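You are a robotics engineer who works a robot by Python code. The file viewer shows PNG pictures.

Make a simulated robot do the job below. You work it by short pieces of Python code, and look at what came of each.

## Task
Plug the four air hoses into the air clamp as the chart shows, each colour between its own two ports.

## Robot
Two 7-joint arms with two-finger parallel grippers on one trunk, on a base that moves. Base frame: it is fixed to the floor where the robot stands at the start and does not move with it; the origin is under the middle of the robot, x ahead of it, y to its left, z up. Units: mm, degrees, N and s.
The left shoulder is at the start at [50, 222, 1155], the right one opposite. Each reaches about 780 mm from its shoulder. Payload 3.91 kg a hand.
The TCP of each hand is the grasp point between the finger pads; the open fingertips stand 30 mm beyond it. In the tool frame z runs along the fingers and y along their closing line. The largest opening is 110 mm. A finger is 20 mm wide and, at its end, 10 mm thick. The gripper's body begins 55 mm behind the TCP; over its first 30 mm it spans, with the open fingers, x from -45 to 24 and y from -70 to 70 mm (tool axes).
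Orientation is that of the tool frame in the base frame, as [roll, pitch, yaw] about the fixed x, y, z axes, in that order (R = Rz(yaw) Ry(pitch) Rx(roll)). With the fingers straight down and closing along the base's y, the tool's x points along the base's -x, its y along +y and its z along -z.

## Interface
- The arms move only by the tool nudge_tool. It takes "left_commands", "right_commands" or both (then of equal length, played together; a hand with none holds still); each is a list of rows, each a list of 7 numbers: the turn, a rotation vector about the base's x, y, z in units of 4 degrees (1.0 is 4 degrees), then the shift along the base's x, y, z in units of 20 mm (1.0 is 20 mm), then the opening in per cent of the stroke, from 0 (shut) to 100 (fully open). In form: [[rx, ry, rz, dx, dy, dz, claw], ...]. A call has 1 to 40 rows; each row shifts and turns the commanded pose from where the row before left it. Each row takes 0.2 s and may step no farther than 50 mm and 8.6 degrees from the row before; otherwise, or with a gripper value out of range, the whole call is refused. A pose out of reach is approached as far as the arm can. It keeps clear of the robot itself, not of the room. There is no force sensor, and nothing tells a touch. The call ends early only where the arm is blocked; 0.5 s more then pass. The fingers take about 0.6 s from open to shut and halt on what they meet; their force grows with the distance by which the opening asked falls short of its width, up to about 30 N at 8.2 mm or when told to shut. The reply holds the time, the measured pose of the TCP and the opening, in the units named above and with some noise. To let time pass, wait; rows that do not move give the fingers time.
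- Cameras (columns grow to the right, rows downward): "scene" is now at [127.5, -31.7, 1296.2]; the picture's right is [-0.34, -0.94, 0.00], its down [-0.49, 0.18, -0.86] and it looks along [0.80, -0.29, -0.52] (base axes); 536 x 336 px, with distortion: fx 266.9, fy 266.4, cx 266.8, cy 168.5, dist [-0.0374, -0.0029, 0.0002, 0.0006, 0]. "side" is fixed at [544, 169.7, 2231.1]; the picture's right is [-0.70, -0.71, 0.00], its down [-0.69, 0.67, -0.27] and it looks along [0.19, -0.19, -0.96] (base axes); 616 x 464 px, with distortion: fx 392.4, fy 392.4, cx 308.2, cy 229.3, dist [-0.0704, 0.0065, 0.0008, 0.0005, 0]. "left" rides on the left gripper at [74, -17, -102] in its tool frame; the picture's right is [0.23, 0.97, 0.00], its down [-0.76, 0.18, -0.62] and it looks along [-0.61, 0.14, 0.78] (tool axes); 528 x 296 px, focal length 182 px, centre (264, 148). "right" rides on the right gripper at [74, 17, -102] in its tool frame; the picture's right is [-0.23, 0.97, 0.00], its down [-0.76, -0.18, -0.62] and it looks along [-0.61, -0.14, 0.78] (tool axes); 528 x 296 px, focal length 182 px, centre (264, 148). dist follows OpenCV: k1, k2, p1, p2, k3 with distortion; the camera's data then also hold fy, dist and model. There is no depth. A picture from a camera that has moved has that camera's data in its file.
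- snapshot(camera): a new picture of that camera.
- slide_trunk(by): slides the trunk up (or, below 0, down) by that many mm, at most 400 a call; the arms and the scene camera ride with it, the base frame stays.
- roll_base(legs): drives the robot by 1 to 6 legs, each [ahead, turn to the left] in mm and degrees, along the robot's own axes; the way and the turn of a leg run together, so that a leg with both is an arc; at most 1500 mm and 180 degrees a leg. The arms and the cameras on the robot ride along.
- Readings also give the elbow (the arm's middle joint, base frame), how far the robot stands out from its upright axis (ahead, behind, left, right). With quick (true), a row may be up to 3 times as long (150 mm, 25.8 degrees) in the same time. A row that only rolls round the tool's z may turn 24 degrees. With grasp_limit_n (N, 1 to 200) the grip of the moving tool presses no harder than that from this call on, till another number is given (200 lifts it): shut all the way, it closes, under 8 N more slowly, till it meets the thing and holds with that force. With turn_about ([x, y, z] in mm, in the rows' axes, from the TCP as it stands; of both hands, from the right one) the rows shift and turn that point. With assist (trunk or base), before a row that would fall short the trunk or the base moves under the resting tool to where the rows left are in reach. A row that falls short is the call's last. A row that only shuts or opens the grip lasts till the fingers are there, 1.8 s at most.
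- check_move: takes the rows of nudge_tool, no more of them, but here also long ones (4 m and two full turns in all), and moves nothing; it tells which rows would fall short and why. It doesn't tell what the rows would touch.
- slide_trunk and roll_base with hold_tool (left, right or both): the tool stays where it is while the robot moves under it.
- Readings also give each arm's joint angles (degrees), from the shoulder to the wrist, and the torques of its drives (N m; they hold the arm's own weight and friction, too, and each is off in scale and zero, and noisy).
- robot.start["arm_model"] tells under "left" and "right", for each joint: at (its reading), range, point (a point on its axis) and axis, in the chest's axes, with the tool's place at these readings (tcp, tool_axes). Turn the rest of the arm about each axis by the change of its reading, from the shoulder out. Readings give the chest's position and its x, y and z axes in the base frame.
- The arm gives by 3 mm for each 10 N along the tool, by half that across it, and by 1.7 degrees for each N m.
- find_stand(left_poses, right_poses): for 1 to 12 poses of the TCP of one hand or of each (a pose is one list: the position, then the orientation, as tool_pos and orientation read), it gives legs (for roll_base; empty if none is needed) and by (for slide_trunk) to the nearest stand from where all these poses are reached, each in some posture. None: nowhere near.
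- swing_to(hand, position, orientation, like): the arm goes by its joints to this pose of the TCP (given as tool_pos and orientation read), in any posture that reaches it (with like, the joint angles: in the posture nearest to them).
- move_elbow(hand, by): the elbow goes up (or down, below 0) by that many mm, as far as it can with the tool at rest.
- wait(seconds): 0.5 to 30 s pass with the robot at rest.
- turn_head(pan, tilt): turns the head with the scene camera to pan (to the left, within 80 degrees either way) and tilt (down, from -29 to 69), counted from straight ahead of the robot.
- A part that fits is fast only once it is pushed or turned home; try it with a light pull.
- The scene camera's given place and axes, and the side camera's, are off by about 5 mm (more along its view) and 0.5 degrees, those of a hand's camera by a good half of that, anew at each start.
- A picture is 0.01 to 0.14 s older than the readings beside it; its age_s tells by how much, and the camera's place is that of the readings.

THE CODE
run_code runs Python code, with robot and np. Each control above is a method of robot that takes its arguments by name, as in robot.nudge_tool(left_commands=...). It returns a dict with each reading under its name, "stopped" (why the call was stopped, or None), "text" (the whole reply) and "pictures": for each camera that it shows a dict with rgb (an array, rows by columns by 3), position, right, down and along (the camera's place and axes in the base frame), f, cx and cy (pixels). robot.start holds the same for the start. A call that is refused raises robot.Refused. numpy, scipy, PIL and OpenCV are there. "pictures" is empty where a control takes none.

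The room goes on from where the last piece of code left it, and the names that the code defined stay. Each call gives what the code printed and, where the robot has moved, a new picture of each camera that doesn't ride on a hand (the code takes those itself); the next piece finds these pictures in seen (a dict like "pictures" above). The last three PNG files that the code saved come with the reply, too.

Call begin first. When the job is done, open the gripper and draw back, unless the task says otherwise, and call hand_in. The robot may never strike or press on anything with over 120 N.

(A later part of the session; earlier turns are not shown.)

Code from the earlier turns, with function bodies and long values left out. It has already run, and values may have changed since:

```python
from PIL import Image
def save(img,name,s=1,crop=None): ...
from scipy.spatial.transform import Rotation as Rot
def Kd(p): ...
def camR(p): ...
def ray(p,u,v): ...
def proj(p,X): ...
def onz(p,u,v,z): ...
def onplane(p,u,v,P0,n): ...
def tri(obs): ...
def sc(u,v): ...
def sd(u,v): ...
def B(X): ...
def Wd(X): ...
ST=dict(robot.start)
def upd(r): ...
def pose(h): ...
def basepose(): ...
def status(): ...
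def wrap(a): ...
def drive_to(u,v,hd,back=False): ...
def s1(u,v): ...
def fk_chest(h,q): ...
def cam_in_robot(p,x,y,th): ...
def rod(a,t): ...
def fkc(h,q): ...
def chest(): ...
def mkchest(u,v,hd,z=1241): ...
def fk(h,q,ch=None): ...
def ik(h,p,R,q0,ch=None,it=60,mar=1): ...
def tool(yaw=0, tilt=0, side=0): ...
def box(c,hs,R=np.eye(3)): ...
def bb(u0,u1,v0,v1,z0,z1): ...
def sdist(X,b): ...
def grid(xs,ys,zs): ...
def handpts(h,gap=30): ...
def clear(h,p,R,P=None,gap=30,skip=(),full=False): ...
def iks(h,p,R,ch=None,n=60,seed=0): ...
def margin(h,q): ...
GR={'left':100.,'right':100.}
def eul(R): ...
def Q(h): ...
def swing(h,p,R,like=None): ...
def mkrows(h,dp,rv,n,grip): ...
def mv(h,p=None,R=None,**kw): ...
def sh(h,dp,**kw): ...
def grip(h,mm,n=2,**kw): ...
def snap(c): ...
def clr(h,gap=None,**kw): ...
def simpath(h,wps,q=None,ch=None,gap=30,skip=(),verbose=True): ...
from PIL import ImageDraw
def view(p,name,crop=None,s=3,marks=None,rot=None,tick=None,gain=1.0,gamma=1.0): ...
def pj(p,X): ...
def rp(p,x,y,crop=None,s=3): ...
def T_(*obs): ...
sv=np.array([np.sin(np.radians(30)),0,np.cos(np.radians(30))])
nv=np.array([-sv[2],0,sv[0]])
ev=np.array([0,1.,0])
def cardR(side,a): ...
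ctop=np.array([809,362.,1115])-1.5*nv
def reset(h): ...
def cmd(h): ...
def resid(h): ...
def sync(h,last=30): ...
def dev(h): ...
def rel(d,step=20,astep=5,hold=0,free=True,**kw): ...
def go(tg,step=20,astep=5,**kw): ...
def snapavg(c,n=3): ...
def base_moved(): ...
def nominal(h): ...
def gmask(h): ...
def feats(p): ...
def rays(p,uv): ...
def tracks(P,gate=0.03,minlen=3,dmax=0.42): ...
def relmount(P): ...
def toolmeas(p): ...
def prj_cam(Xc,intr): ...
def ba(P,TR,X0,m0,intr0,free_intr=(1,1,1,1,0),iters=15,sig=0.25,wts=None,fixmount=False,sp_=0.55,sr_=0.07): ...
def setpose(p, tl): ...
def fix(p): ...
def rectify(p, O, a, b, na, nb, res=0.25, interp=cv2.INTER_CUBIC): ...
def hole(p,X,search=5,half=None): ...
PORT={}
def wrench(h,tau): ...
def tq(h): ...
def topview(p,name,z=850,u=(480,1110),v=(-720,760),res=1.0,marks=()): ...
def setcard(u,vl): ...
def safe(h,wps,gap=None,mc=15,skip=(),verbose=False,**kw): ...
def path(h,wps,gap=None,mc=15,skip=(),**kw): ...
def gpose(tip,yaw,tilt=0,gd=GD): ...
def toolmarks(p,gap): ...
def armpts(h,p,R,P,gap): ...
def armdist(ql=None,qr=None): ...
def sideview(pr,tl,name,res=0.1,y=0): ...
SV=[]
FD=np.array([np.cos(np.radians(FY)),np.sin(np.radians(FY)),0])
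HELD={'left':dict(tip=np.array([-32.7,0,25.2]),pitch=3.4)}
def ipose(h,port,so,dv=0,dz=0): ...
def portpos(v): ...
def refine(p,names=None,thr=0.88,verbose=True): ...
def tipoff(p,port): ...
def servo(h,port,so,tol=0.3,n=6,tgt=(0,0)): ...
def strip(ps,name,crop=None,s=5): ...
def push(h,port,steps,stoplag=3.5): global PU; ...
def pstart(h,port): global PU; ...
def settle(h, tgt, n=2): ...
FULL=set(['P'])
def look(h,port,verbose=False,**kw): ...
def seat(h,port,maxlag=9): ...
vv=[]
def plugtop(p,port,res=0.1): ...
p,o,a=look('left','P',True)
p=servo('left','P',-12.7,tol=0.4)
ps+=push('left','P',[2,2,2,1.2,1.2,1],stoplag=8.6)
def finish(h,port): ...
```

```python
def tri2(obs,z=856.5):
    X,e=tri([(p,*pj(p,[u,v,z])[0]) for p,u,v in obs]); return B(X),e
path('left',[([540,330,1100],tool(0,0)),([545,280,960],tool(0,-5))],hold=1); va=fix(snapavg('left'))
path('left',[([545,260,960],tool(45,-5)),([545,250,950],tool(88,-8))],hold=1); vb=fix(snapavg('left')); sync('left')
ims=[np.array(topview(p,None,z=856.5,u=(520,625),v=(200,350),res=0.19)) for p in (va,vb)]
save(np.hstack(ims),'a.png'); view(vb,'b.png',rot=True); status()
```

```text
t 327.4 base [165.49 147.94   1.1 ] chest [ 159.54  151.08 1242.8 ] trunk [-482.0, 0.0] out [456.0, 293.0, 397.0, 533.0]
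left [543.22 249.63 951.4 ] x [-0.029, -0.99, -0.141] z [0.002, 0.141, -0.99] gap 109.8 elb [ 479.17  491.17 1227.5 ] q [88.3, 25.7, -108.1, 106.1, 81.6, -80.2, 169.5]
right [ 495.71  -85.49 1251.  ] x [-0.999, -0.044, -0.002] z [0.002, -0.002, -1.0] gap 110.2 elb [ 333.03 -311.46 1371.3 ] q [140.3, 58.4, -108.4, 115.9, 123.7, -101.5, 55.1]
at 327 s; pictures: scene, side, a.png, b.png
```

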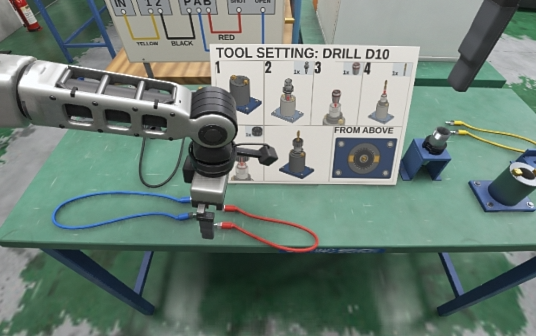

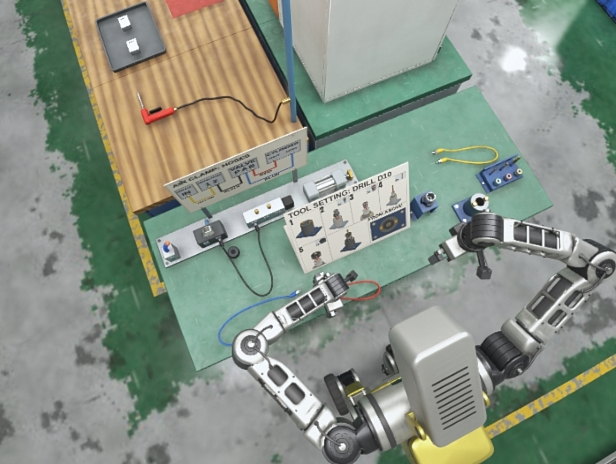

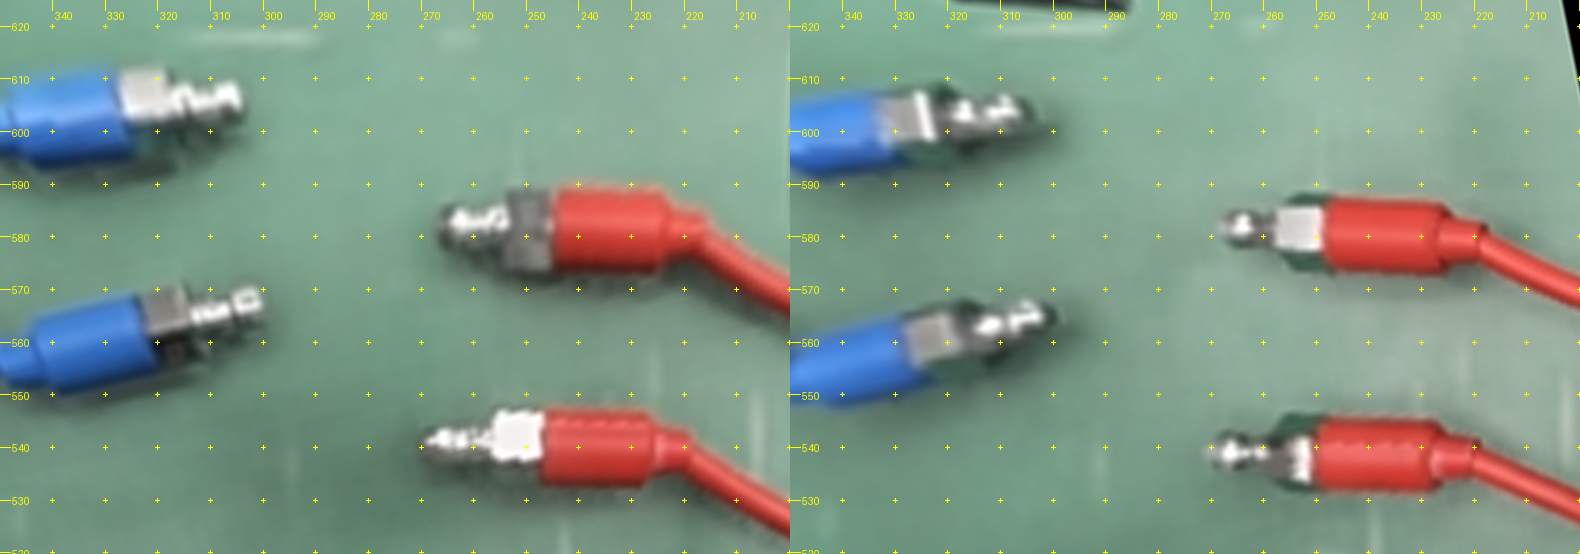

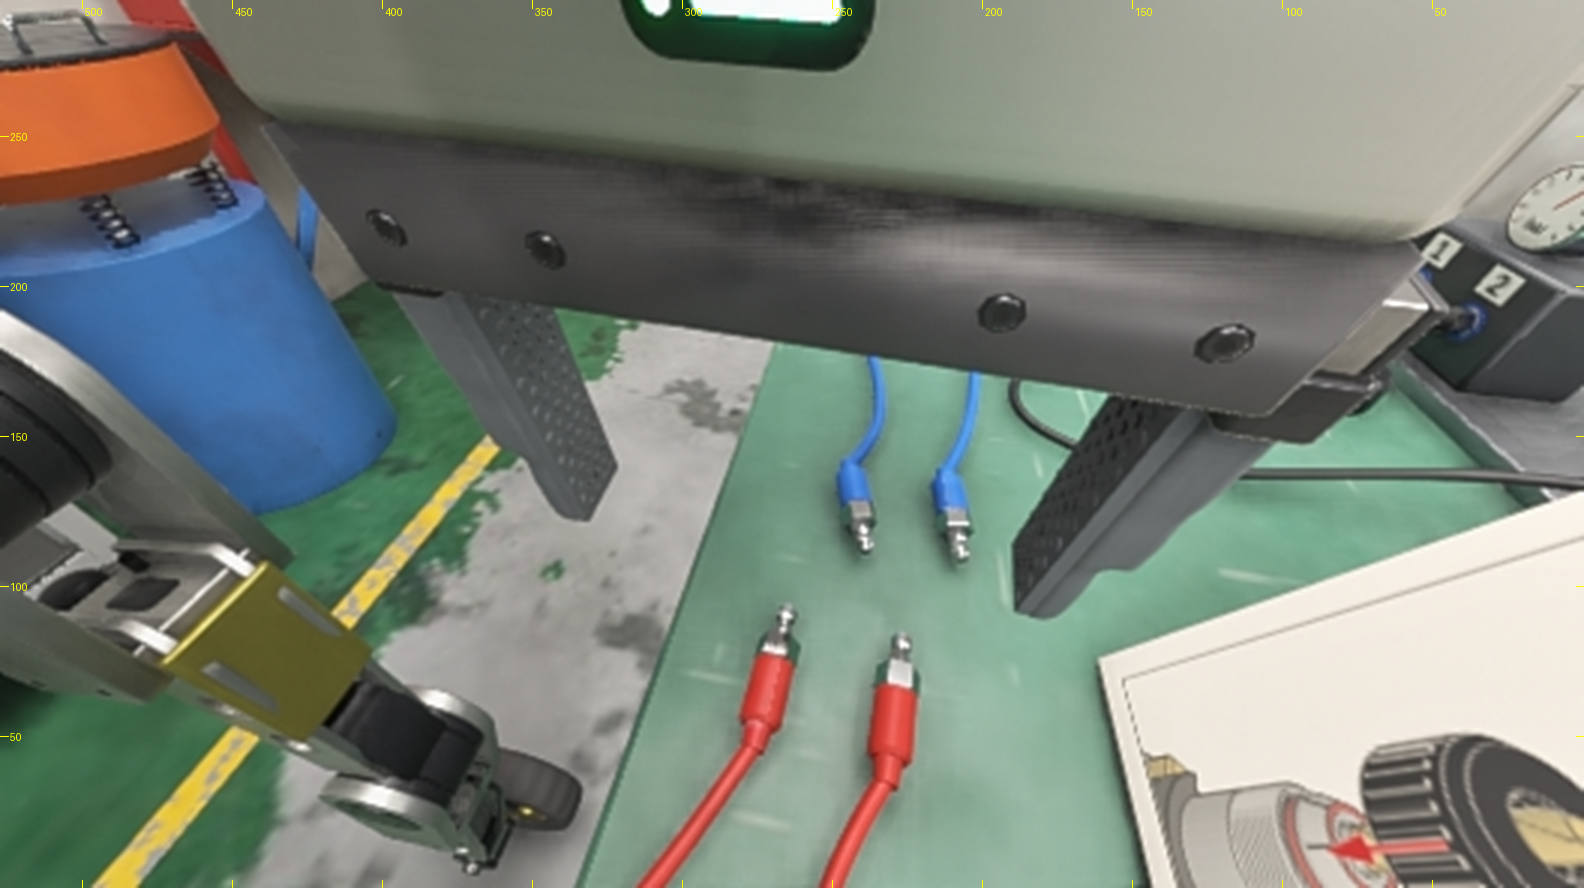

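```python
for t in (-8,-4,0):
    pg,Rg=gpose([539.3,270],89.5,t)
    simpath('left',[(pg+[0,0,25],Rg),(pg,Rg),(pg+[0,0,100],Rg)],gap=34,skip=('bench',))
def chk(h,wps):
    p0,R0=cmd(h); rows=[]
    for p,R in wps:
        rows+=mkrows(h,np.array(p)-p0,Rot.from_matrix(R@R0.T).as_rotvec(),1,GR[h]); p0,R0=np.array(p),R
    r=robot.check_move(**{h+'_commands':rows}); print(r['text'])
pg,Rg=gpose([539.3,270],89.5,-4); chk('left',[(pg+[0,0,25],Rg),(pg,Rg),(pg+[0,0,100],Rg)])
```

```text
left [538.99 234.72 904.88] ok True margin 1.0 (87.5, 'finger', 'card') [  76.85   23.36 -103.36  101.74   72.57  -82.6   170.89]
left [538.99 234.72 879.88] ok True margin 1.6 (75.2, 'body', 'card') [  74.36   22.44 -104.94   99.03   70.22  -80.17  170.39]
left [538.99 234.72 979.88] ok True margin 1.0 (83.5, 'body', 'card') [ 79.91  25.68 -93.   107.38  77.85 -93.63 171.  ]
left [539.01 236.31 905.74] ok True margin 1.0 (87.8, 'finger', 'card') [  82.06   24.85 -109.24  103.49   76.39  -73.98  171.  ]
left [539.01 236.31 880.74] ok True margin 1.3 (76.6, 'body', 'card') [  79.38   23.82 -110.75  100.82   74.03  -71.68  170.71]
left [539.01 236.31 980.74] ok True margin 1.0 (84.9, 'body', 'card') [  88.27   27.56 -102.07  109.05   83.63  -82.31  170.99]
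left [539.02 238.   906.5 ] ok True margin 2.4 (88.0, 'finger', 'card') [  81.9    27.77 -108.88  105.02   76.52  -70.29  169.45]
left [539.02 238.   881.5 ] ok True margin 2.8 (77.5, 'body', 'card') [  79.2    26.71 -110.35  102.37   74.14  -67.98  169.15]
left [539.02 238.   981.5 ] ok True margin 2.3 (85.8, 'body', 'card') [  89.85   30.15 -103.72  110.54   84.96  -77.14  169.61]
every row is in reach
at 327 s; pictures: scene, side
```

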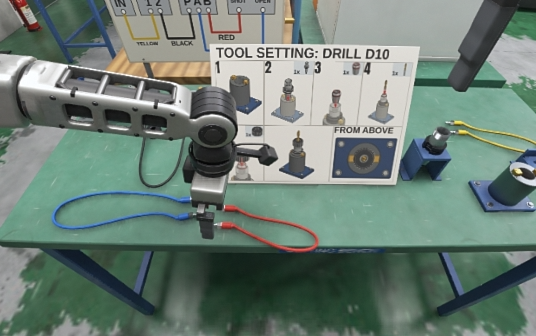

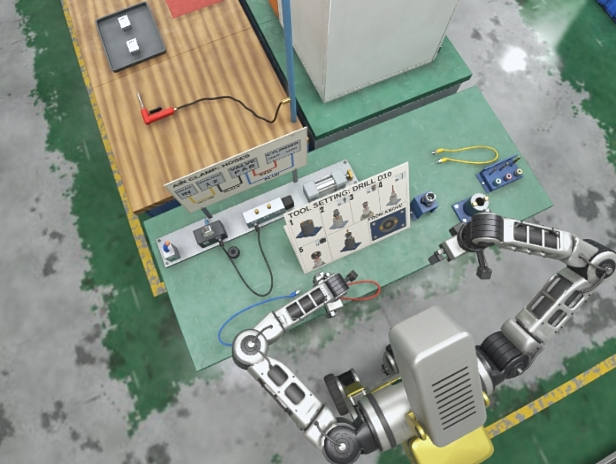

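```python
def pick(h,pg,Rg,lift=40,op=34,name='a.png'):
    grip(h,op)
    path(h,[(pg+[0,0,50],Rg),(pg+[0,0,22],Rg)],hold=1,mc=8,step=12)
    e=settle(h,pg+[0,0,22]); e2=e*0.7
    sh(h,e2+[0,0,-18],step=5,hold=1,free=False)
    e=settle(h,pg+[0,0,4])
    sh(h,e*0.5+[0,0,-4],step=3,hold=1,free=False)
    pa=fix(snapavg(h)); print(pa['tl'][0],pg)
    print('gap',grip(h,0,n=5)); pb=fix(snapavg(h))
    sh(h,[0,0,lift],step=6,hold=1); pc=fix(snapavg(h)); print('gap',ST[h+'_finger_gap'])
    strip([pa,pb,pc],name,(225,85,300,180),s=7)
pick('left',pg,Rg)
```

```text
settle [ 0.04 -0.53  0.32]
settle [ 0.2  -0.31 -0.54]
[538.61 234.42 881.24] [539.01 236.31 880.74]
gap 12.2
gap 12.2
at 335 s; pictures: scene, side, a.png
```

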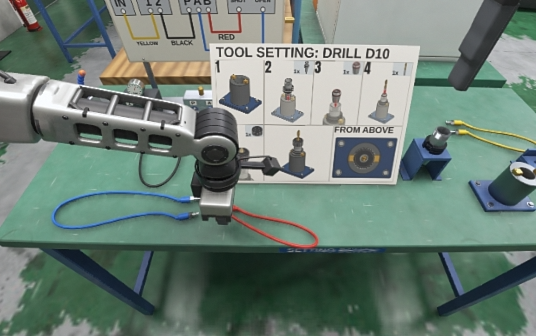

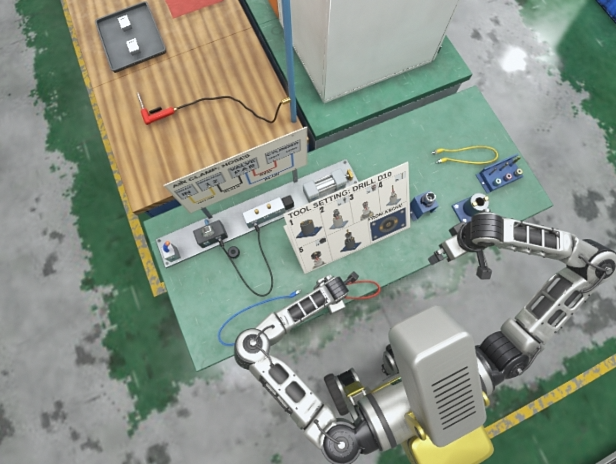

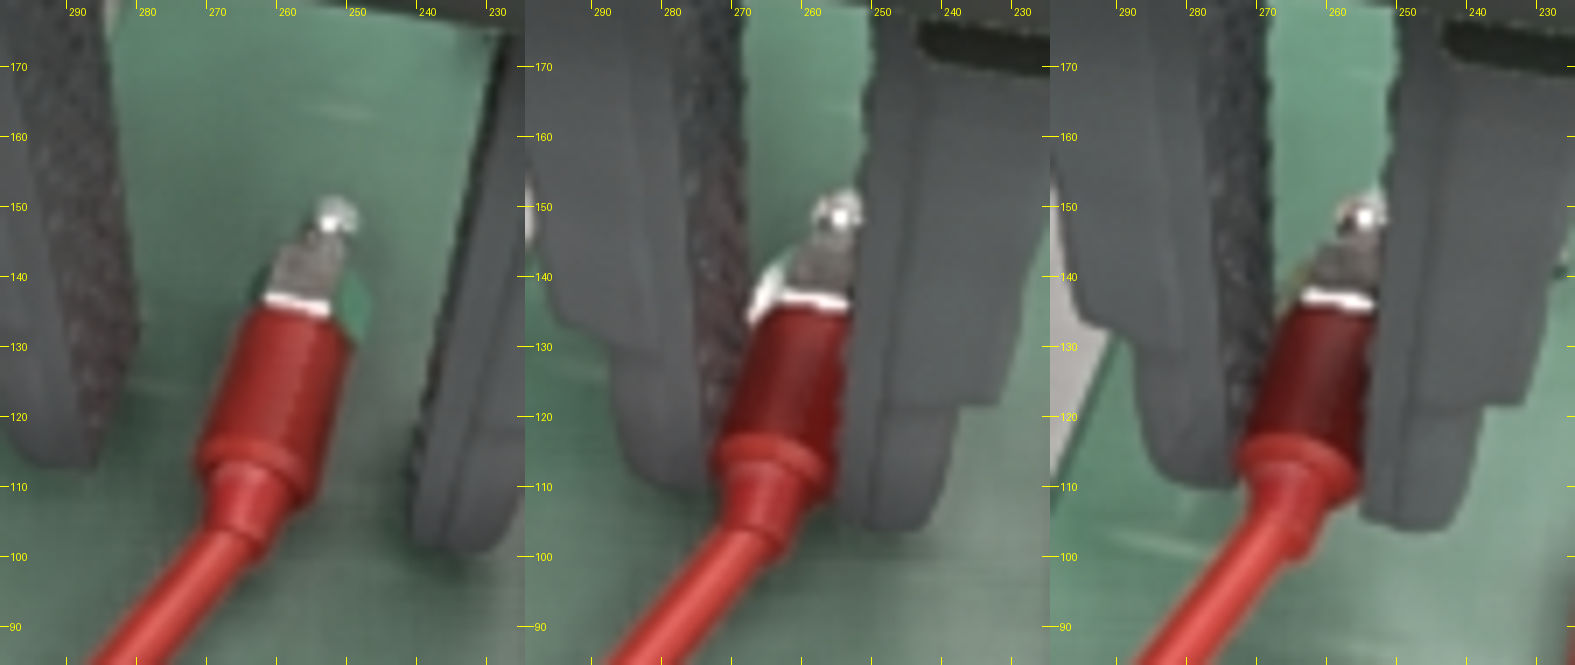

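```python
path('left',[([560,225,1020],tool(45,-5)),([575,220,1150],tool(0,-15))],step=12)
s1_=snapavg('scene')
path('left',[([580,225,1300],tool(0,-35)),([580,230,1420],tool(0,-50))],step=12)
upd(robot.turn_head(pan=5,tilt=30)); upd(robot.wait(seconds=2)); status()
save(s1_['rgb'],'a.png',2)
```

```text
t 349.8 base [165.49 147.94   1.1 ] chest [ 161.1   150.91 1240.1 ] trunk [-482.0, 0.0] out [452.0, 293.0, 403.0, 533.0]
left [ 581.39  229.57 1419.3 ] x [-0.639, -0.002, -0.769] z [0.769, -0.004, -0.639] gap 12.2 elb [ 391.54  497.07 1440.9 ] q [136.3, 27.6, -81.8, 100.9, 88.0, -96.0, 72.5]
right [ 495.58  -85.43 1250.1 ] x [-0.999, -0.044, -0.002] z [0.002, -0.002, -1.0] gap 110.2 elb [ 330.37 -310.31 1369.5 ] q [140.5, 58.2, -108.3, 115.6, 123.9, -101.8, 55.0]
at 350 s; pictures: scene, side, a.png
```

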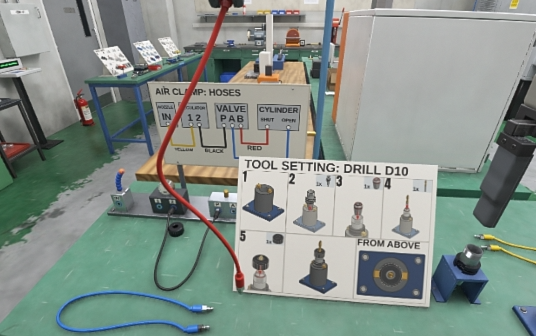

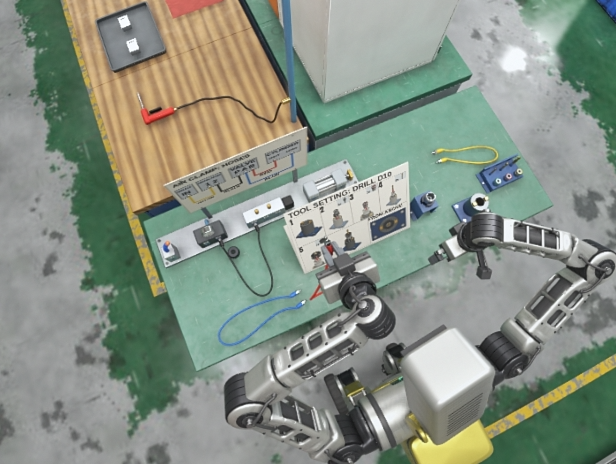

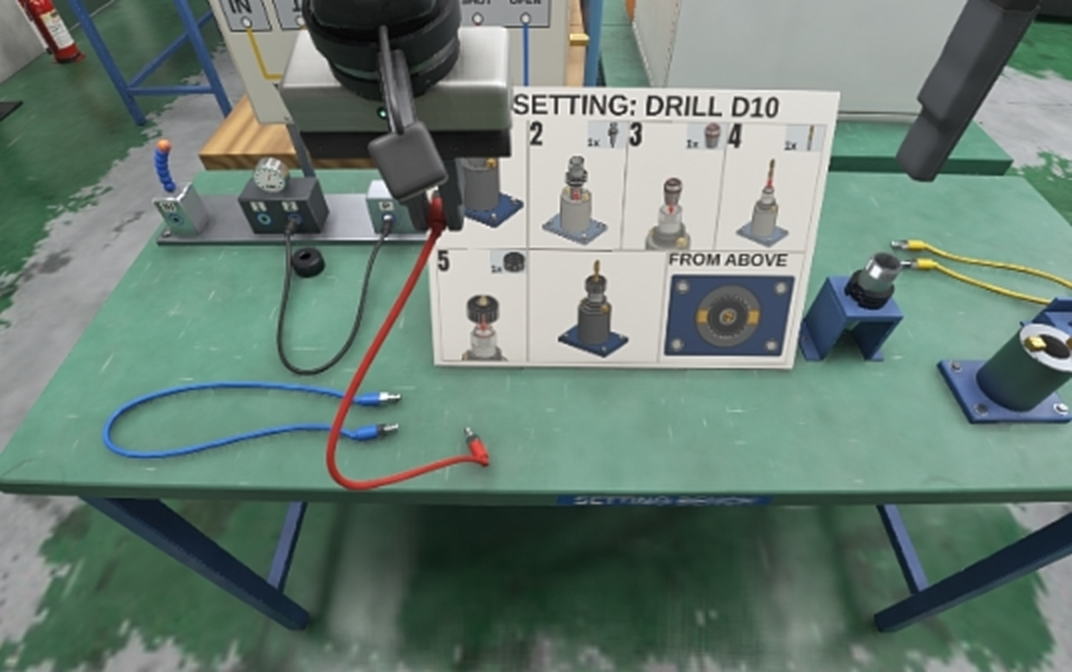

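```python
def measure(h,moves=((0,0,0),(0,0,6)),name='a.png'):
    o='right' if h=='left' else 'left'; ims=[]
    for d in moves:
        sh(h,d,step=5,hold=2)
        ph=fix(snapavg(h)); po=fix(snapavg(o,4)); SV.append((ph,po)); ims.append(np.array(sideview(po,ph['tl'],None)))
        print('cam in held frame',(B(po['position'])-ph['tl'][0])@ph['tl'][1])
    save(np.vstack(ims),name); return ph,po
wr=[([560,20,1350],tool(45,-30)),([590,150,1415],tool(88,-60))]
o=simpath('right',wr,gap=110); print([armdist(qr=x[3]) for x in o])
path('right',wr,hold=1)
ph,po=measure('left'); view(po,'b.png',rot=True,s=2); view(ph,'c.png',(225,85,300,180),s=6,rot=True)
```

```text
right [ 560.   20. 1350.] ok True margin 14.8 (274.1, 'finger', 'card') [136.96  48.1  -93.12 104.11 120.57 -83.29  17.72]
right [ 590.  150. 1415.] ok True margin 26.0 (278.6, 'finger', 'card') [116.22  33.95 -75.1   84.19 138.05 -65.9  -26.43]
[np.float64(83.56653015889847), np.float64(12.442838158137802)]
cam in held frame [  24.12 -204.72    3.27]
cam in held frame [  29.06 -205.6     6.62]
at 357 s; pictures: scene, side, a.png, b.png, c.png
```

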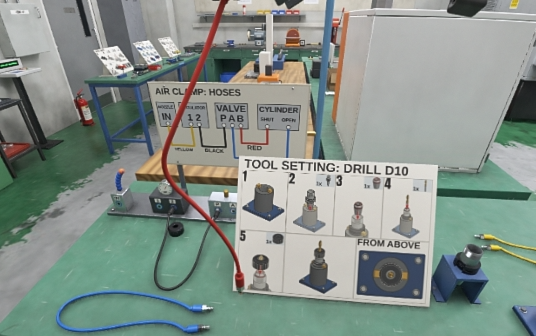

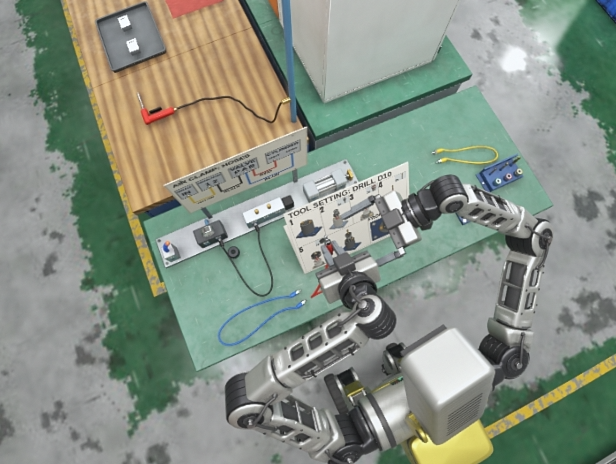

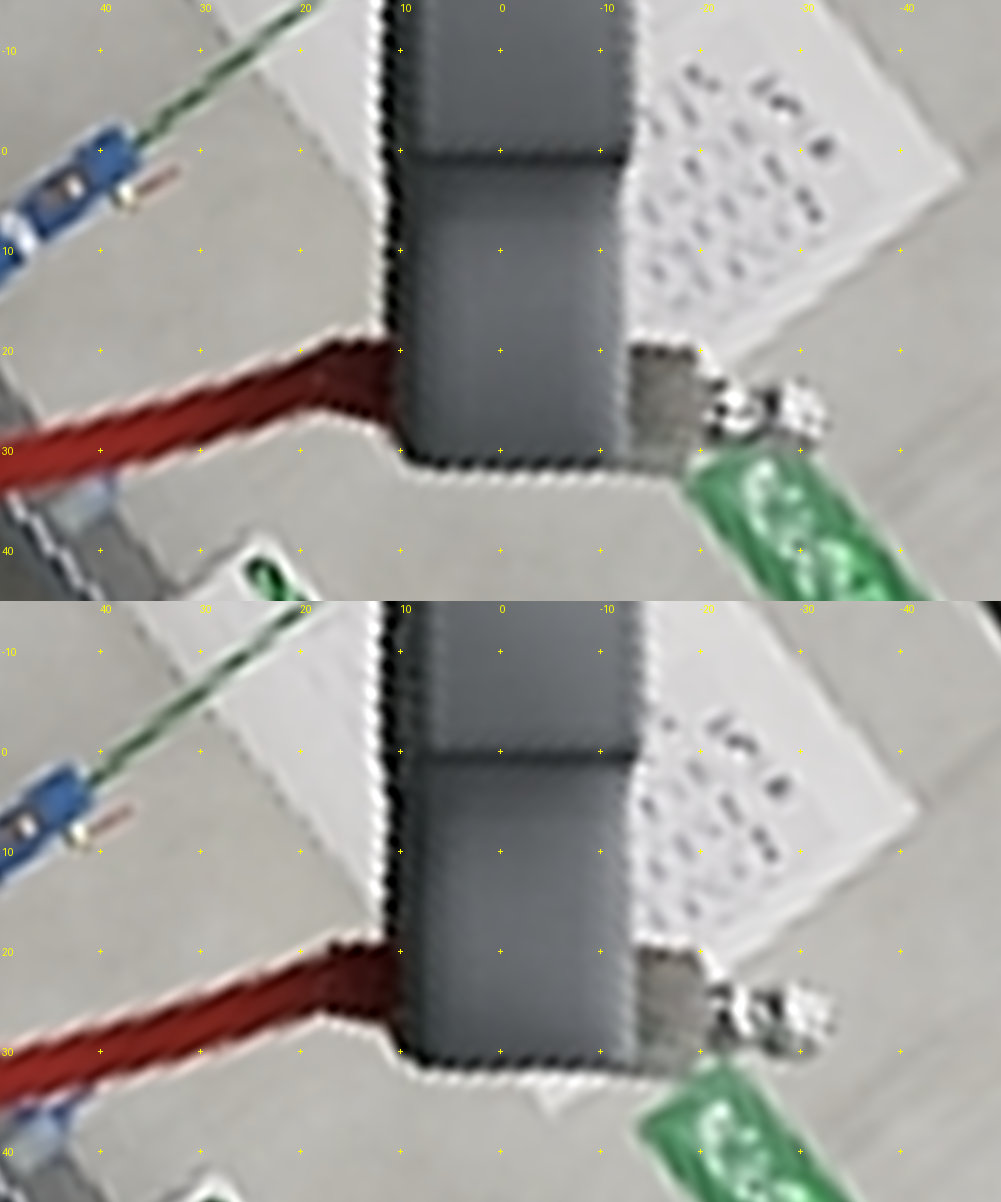

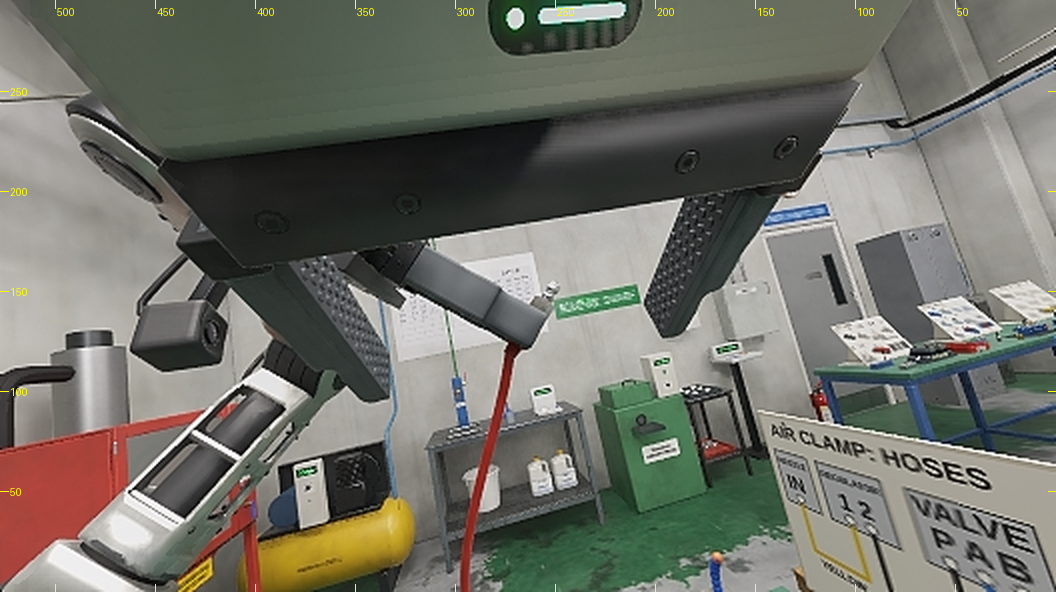

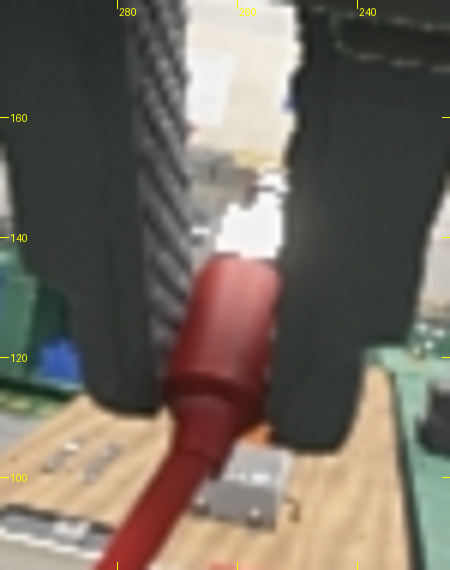

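```python
HELD['left']=dict(tip=np.array([-32.7,0,26.6]),pitch=4.6)
path('right',[([560,20,1350],tool(45,-30)),([520,-120,1280],tool(30,-20))])
path('left',[([540,460,1420],tool(0,-50))],step=10)
upd(robot.roll_base(legs=[[140,0]])); base_moved()
RR=cardR(-1,40)
cr=ctop+3.5*nv+[-2.5,0,0]; cr[1]=-152
pg=cr-sv*65+ev*12
grip('right',50)
wr=[([740,-230,1200],tool(70,-30)),(pg-RR[:,2]*80,RR)]
simpath('right',wr+[(pg,RR),(pg+[-140,0,0],RR)],gap=50,skip=('card','rib2'))
path('right',wr,hold=1); sync('right')
p=fix(snapavg('right')); status()
view(p,'a.png',rot=True,marks=[pj(p,pg),pj(p,[cr,cr-300*sv])])
```

```text
right [ 740. -230. 1200.] ok True margin 19.8 (179.0, 'finger', 'tools') [ 121.06   75.92 -104.49   86.14  121.79  -89.63  -55.45]
right [ 797.98 -201.28 1104.24] ok False margin 1.0 (93.6, 'finger', 'tools') [  95.15   41.36 -122.17   28.12  163.   -114.    -85.06]
right [ 772.27 -140.   1059.71] ok True margin 1.0 (62.7, 'finger', 'tools') [  97.29   48.92 -123.06   55.81  161.92  -94.7   -80.31]
right [ 632.27 -140.   1059.71] ok True margin 3.3 (49.4, 'body', 'tools') [ 110.7    78.11 -128.17   98.15  148.41  -82.84  -70.22]
[ 740 -230 1200] (True, 19.766492457697296, (93.4, 'finger', 'card'), array([ 121.06,   75.92, -104.49,   86.14,  121.79,  -89.63,  -55.45]))
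[ 797.98 -201.28 1104.24] (False, 1.0, (27.5, 'finger', 'card'), array([  95.15,   41.36, -122.17,   28.12,  163.  , -114.  ,  -85.06]))
Traceback (most recent call last):
  File "code66", line 12, in <module>
    path('right',wr,hold=1); sync('right')
    ~~~~^^^^^^^^^^^^^^^^^^^
  File "code30", line 16, in path
    for w in safe(h,wps,gap,mc,skip): mv(h,*w,**kw)
             ~~~~^^^^^^^^^^^^^^^^^^^
  File "code30", line 13, in safe
    raise RuntimeError('path not safe')
RuntimeError: path not safe
at 370 s; pictures: scene, side
```

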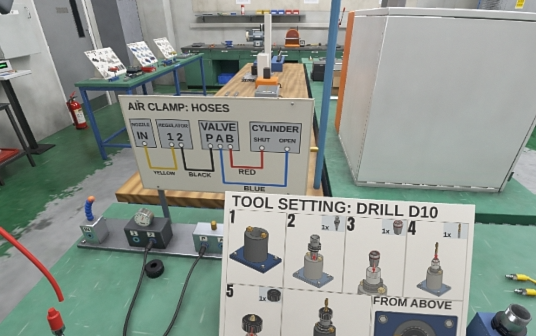

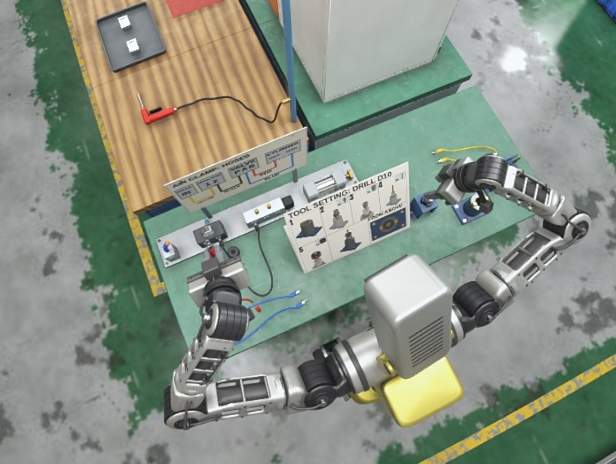

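```python
s0=seen['scene']
upd(robot.turn_head(pan=35,tilt=35)); upd(robot.wait(seconds=3)); s1_=snap('scene')
view(s0,'a.png',(0,210,130,336),s=6); view(s1_,'b.png',s=3); status()
```

```text
t 378.1 base [296.89 155.16   0.6 ] chest [ 295.27  152.01 1239.5 ] trunk [-482.0, 1.0] out [414.0, 293.0, 555.0, 562.0]
left [ 676.54  462.13 1419.8 ] x [-0.639, -0.002, -0.769] z [0.769, -0.006, -0.639] gap 12.2 elb [ 428.76  645.56 1341.1 ] q [136.4, 67.0, -76.0, 111.0, 93.0, -99.7, 43.7]
right [ 657.25 -117.37 1279.4 ] x [-0.811, -0.47, -0.349] z [0.304, 0.17, -0.937] gap 50.1 elb [ 433.69 -338.89 1323.2 ] q [138.6, 71.2, -98.7, 116.7, 114.7, -96.6, 20.4]
at 378 s; pictures: scene, side, a.png, b.png
```

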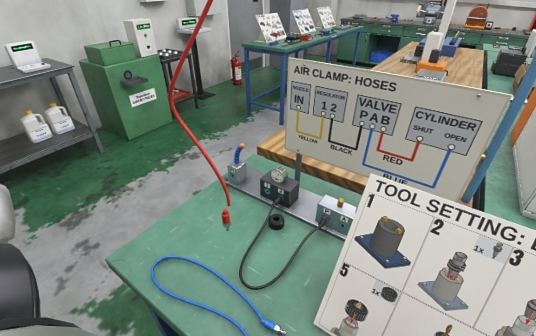

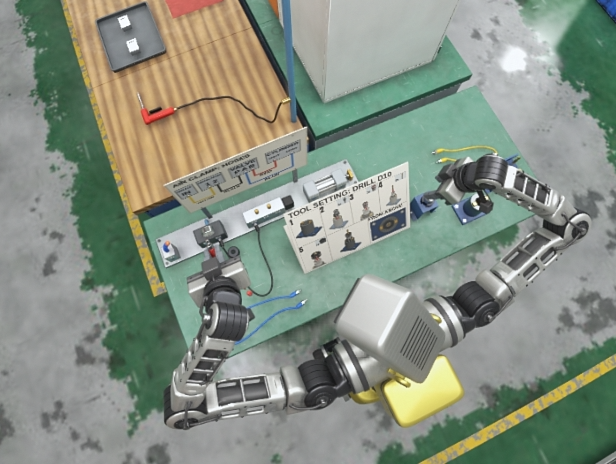

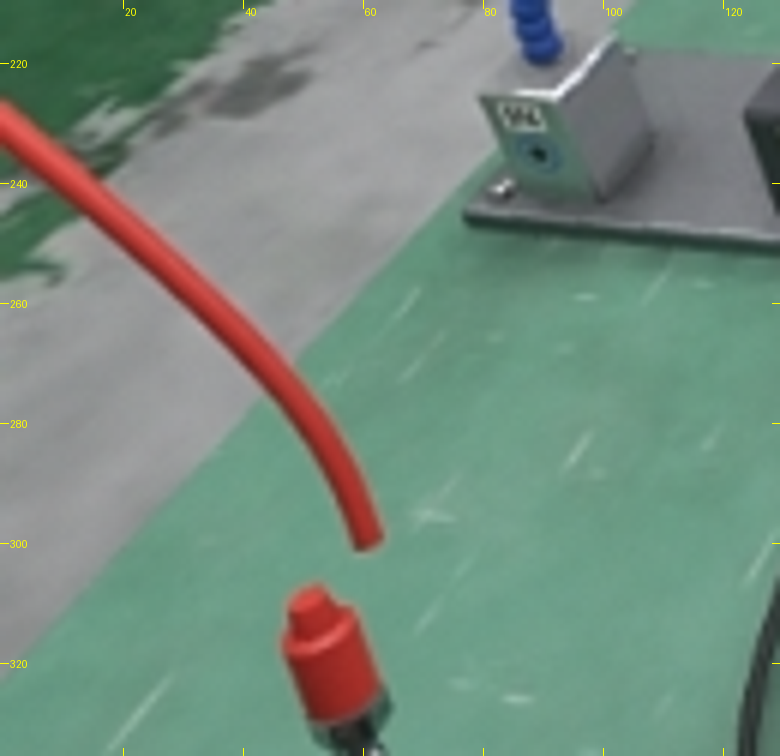

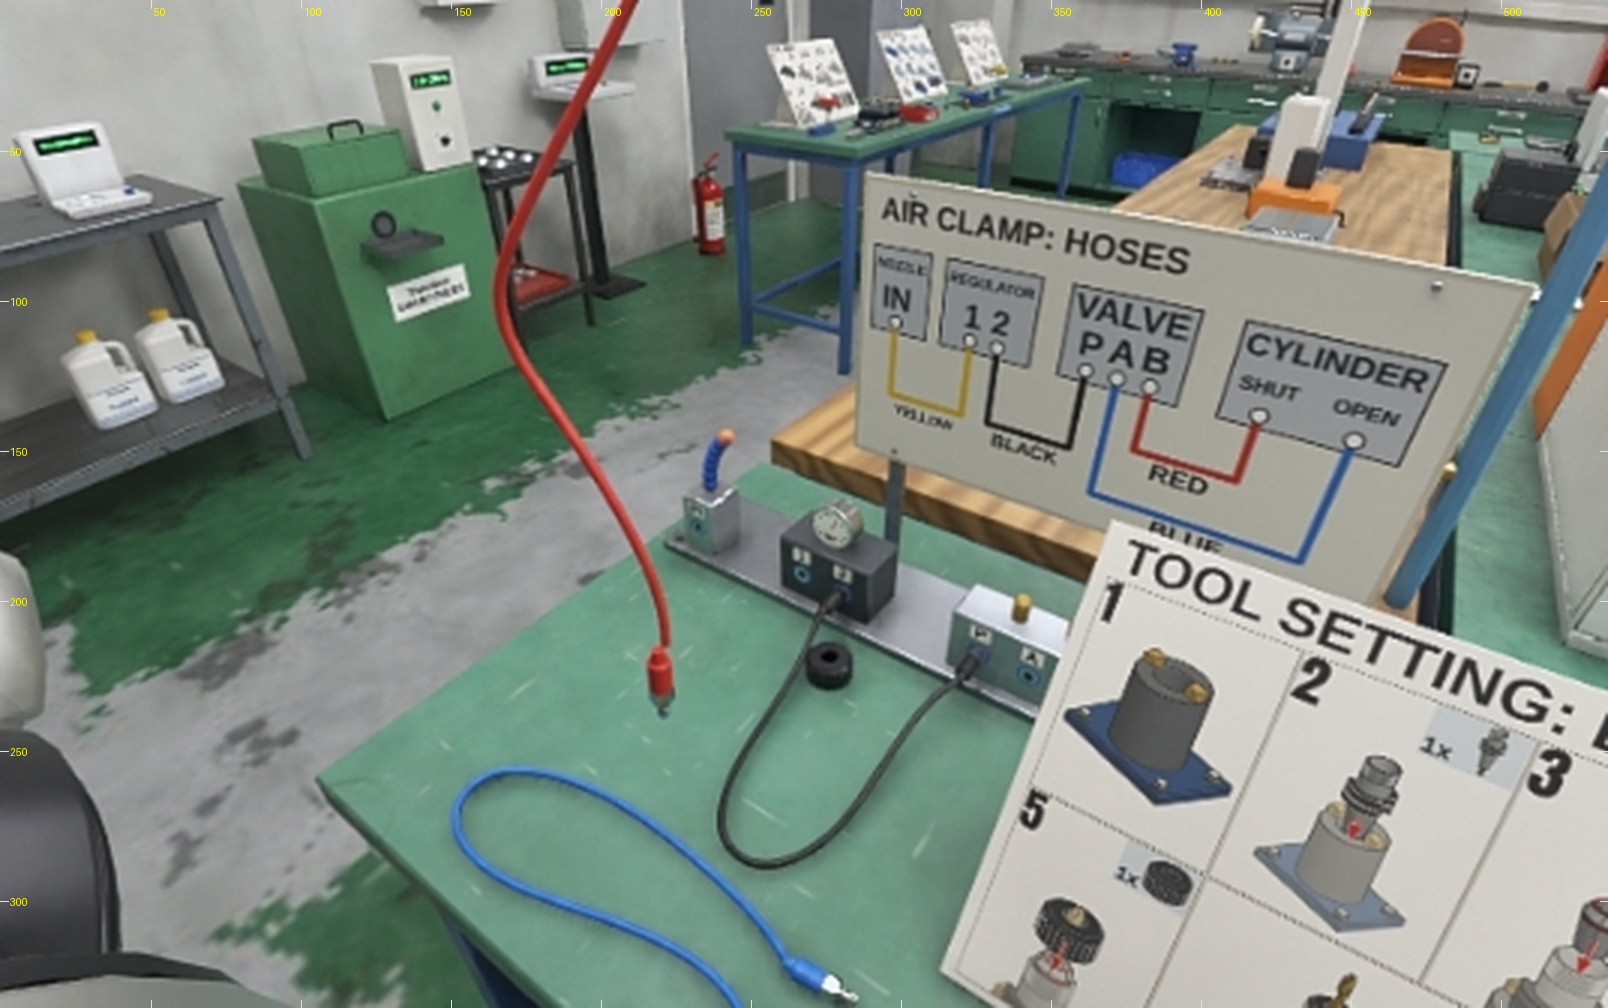

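```python
upd(robot.turn_head(pan=-15,tilt=35))
for a_ in (20,30,40):
  for so in (65,90):
    RR=cardR(-1,a_); pg=cr-sv*so+ev*10
    o=simpath('right',[([730,-230,1150],tool(70,-40)),(pg-ev*55+sv*8,RR),(pg,RR),(pg+[-140,0,0],RR)],gap=50,skip=('card','rib2'),verbose=False)
    print(a_,so,[(x[0],round(x[1]),x[2]) for x in o],o[2][3])
```

```text
20 65 [(True, 21, (130.6, 'finger', 'tools')), (True, 1, (57.1, 'cam', 'tools')), (True, 1, (23.4, 'cam', 'tools')), (True, 1, (23.4, 'cam', 'tools'))] [ 76.88  56.28 -94.06  56.17 163.   -94.04 -77.08]
20 90 [(True, 21, (130.6, 'finger', 'tools')), (True, 1, (32.7, 'finger', 'tools')), (True, 1, (1.9, 'cam', 'tools')), (True, 1, (1.9, 'cam', 'tools'))] [ 74.24  57.71 -94.52  58.54 163.   -92.13 -79.73]
30 65 [(True, 21, (130.6, 'finger', 'tools')), (True, 1, (53.6, 'finger', 'tools')), (True, 1, (44.6, 'cam', 'tools')), (True, 2, (40.5, 'body', 'tools'))] [  88.6    53.17 -110.49   55.56  162.95  -94.71  -79.06]
30 90 [(True, 21, (130.6, 'finger', 'tools')), (True, 1, (28.8, 'finger', 'tools')), (True, 1, (23.2, 'cam', 'tools')), (True, 2, (18.9, 'body', 'tools'))] [  86.84   54.87 -111.59   58.61  162.86  -92.08  -81.37]
40 65 [(True, 21, (130.6, 'finger', 'tools')), (True, 8, (50.3, 'finger', 'tools')), (True, 7, (48.3, 'finger', 'tools')), (True, 8, (49.4, 'body', 'tools'))] [  93.3    50.33 -114.46   55.42  156.59  -96.09  -77.7 ]
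40 90 [(True, 21, (130.6, 'finger', 'tools')), (True, 8, (25.6, 'finger', 'tools')), (True, 8, (24.3, 'finger', 'tools')), (True, 9, (27.8, 'body', 'tools'))] [  91.86   52.29 -115.6    59.06  156.3   -92.92  -79.38]
at 383 s; pictures: scene, side
```

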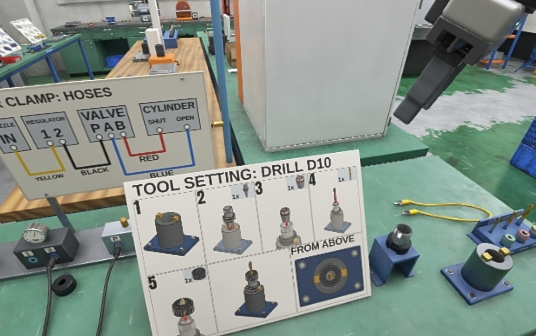

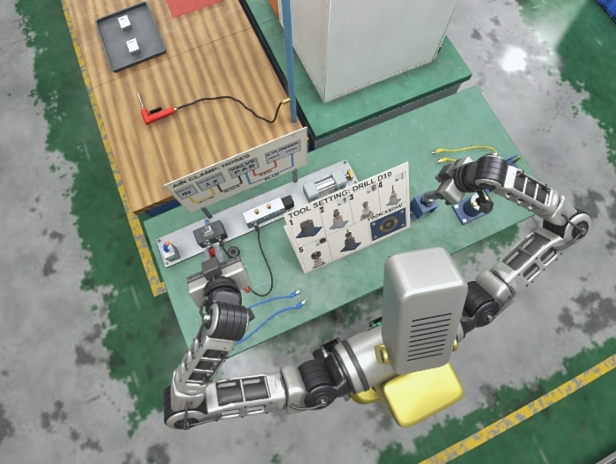

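```python
RR=cardR(-1,45); pg=cr-sv*70+ev*8
path('right',[([730,-235,1150],tool(70,-40)),(pg-ev*62+sv*8,RR)],hold=1,mc=12); sync('right')
p=fix(snapavg('right')); print(Q('right'),clr('right'))
tp,tR=p['tl']
view(p,'a.png',(170,0,360,200),s=5,rot=True,marks=[pj(p,pg),pj(p,[cr,cr-300*sv])])
```

```text
[  92.2   47.  -115.    38.9  151.5 -108.6  -85.3] [(31.9, 'finger', 'card'), (44.0, 'finger', 'tools'), (60.1, 'body', 'card'), (94.0, 'body', 'tools'), (101.3, 'cam', 'tools')]
at 389 s; pictures: scene, side, a.png
```

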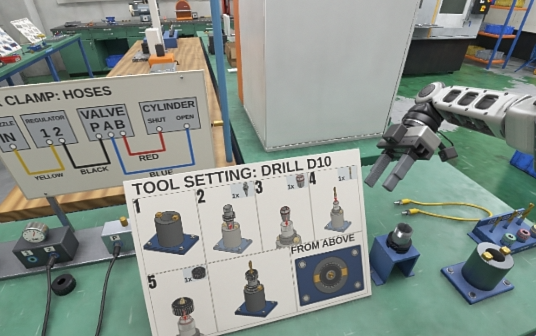

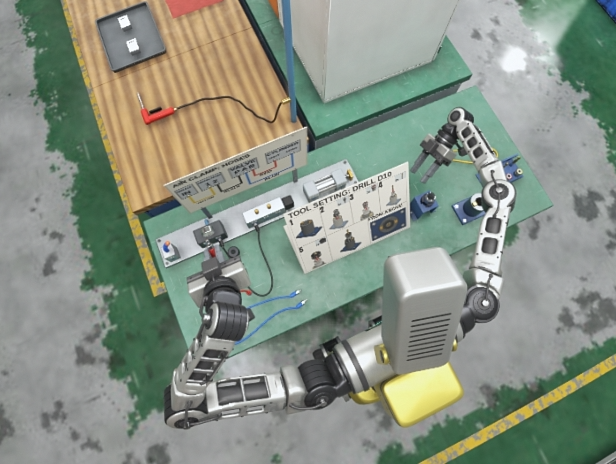

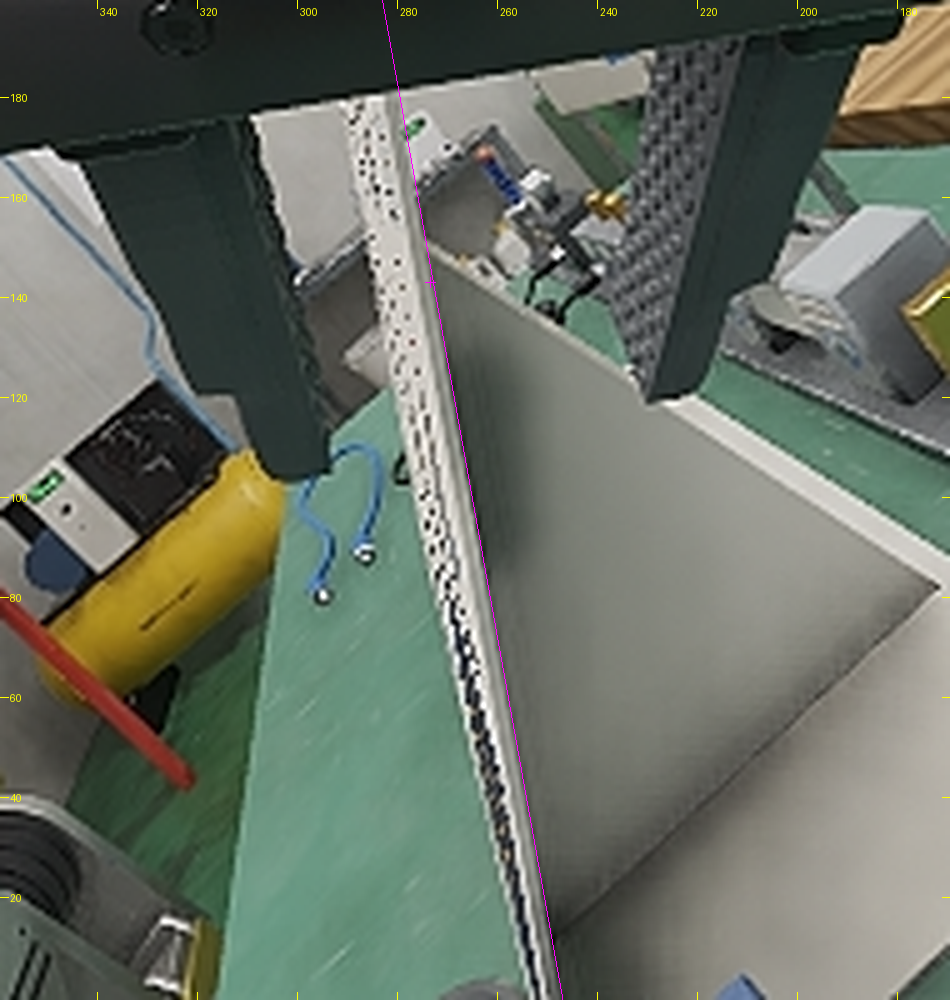

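```python
upd(robot.turn_head(pan=30,tilt=35))
a=snap('scene'); b=fix(snap('right')); c=snap('side')
view(a,'a.png',(130,120,330,300),s=4); view(b,'b.png',rot=True,s=3); view(c,'c.png',(180,230,330,350),s=6)
```

```text
at 390 s; pictures: scene, side, a.png, b.png, c.png
```

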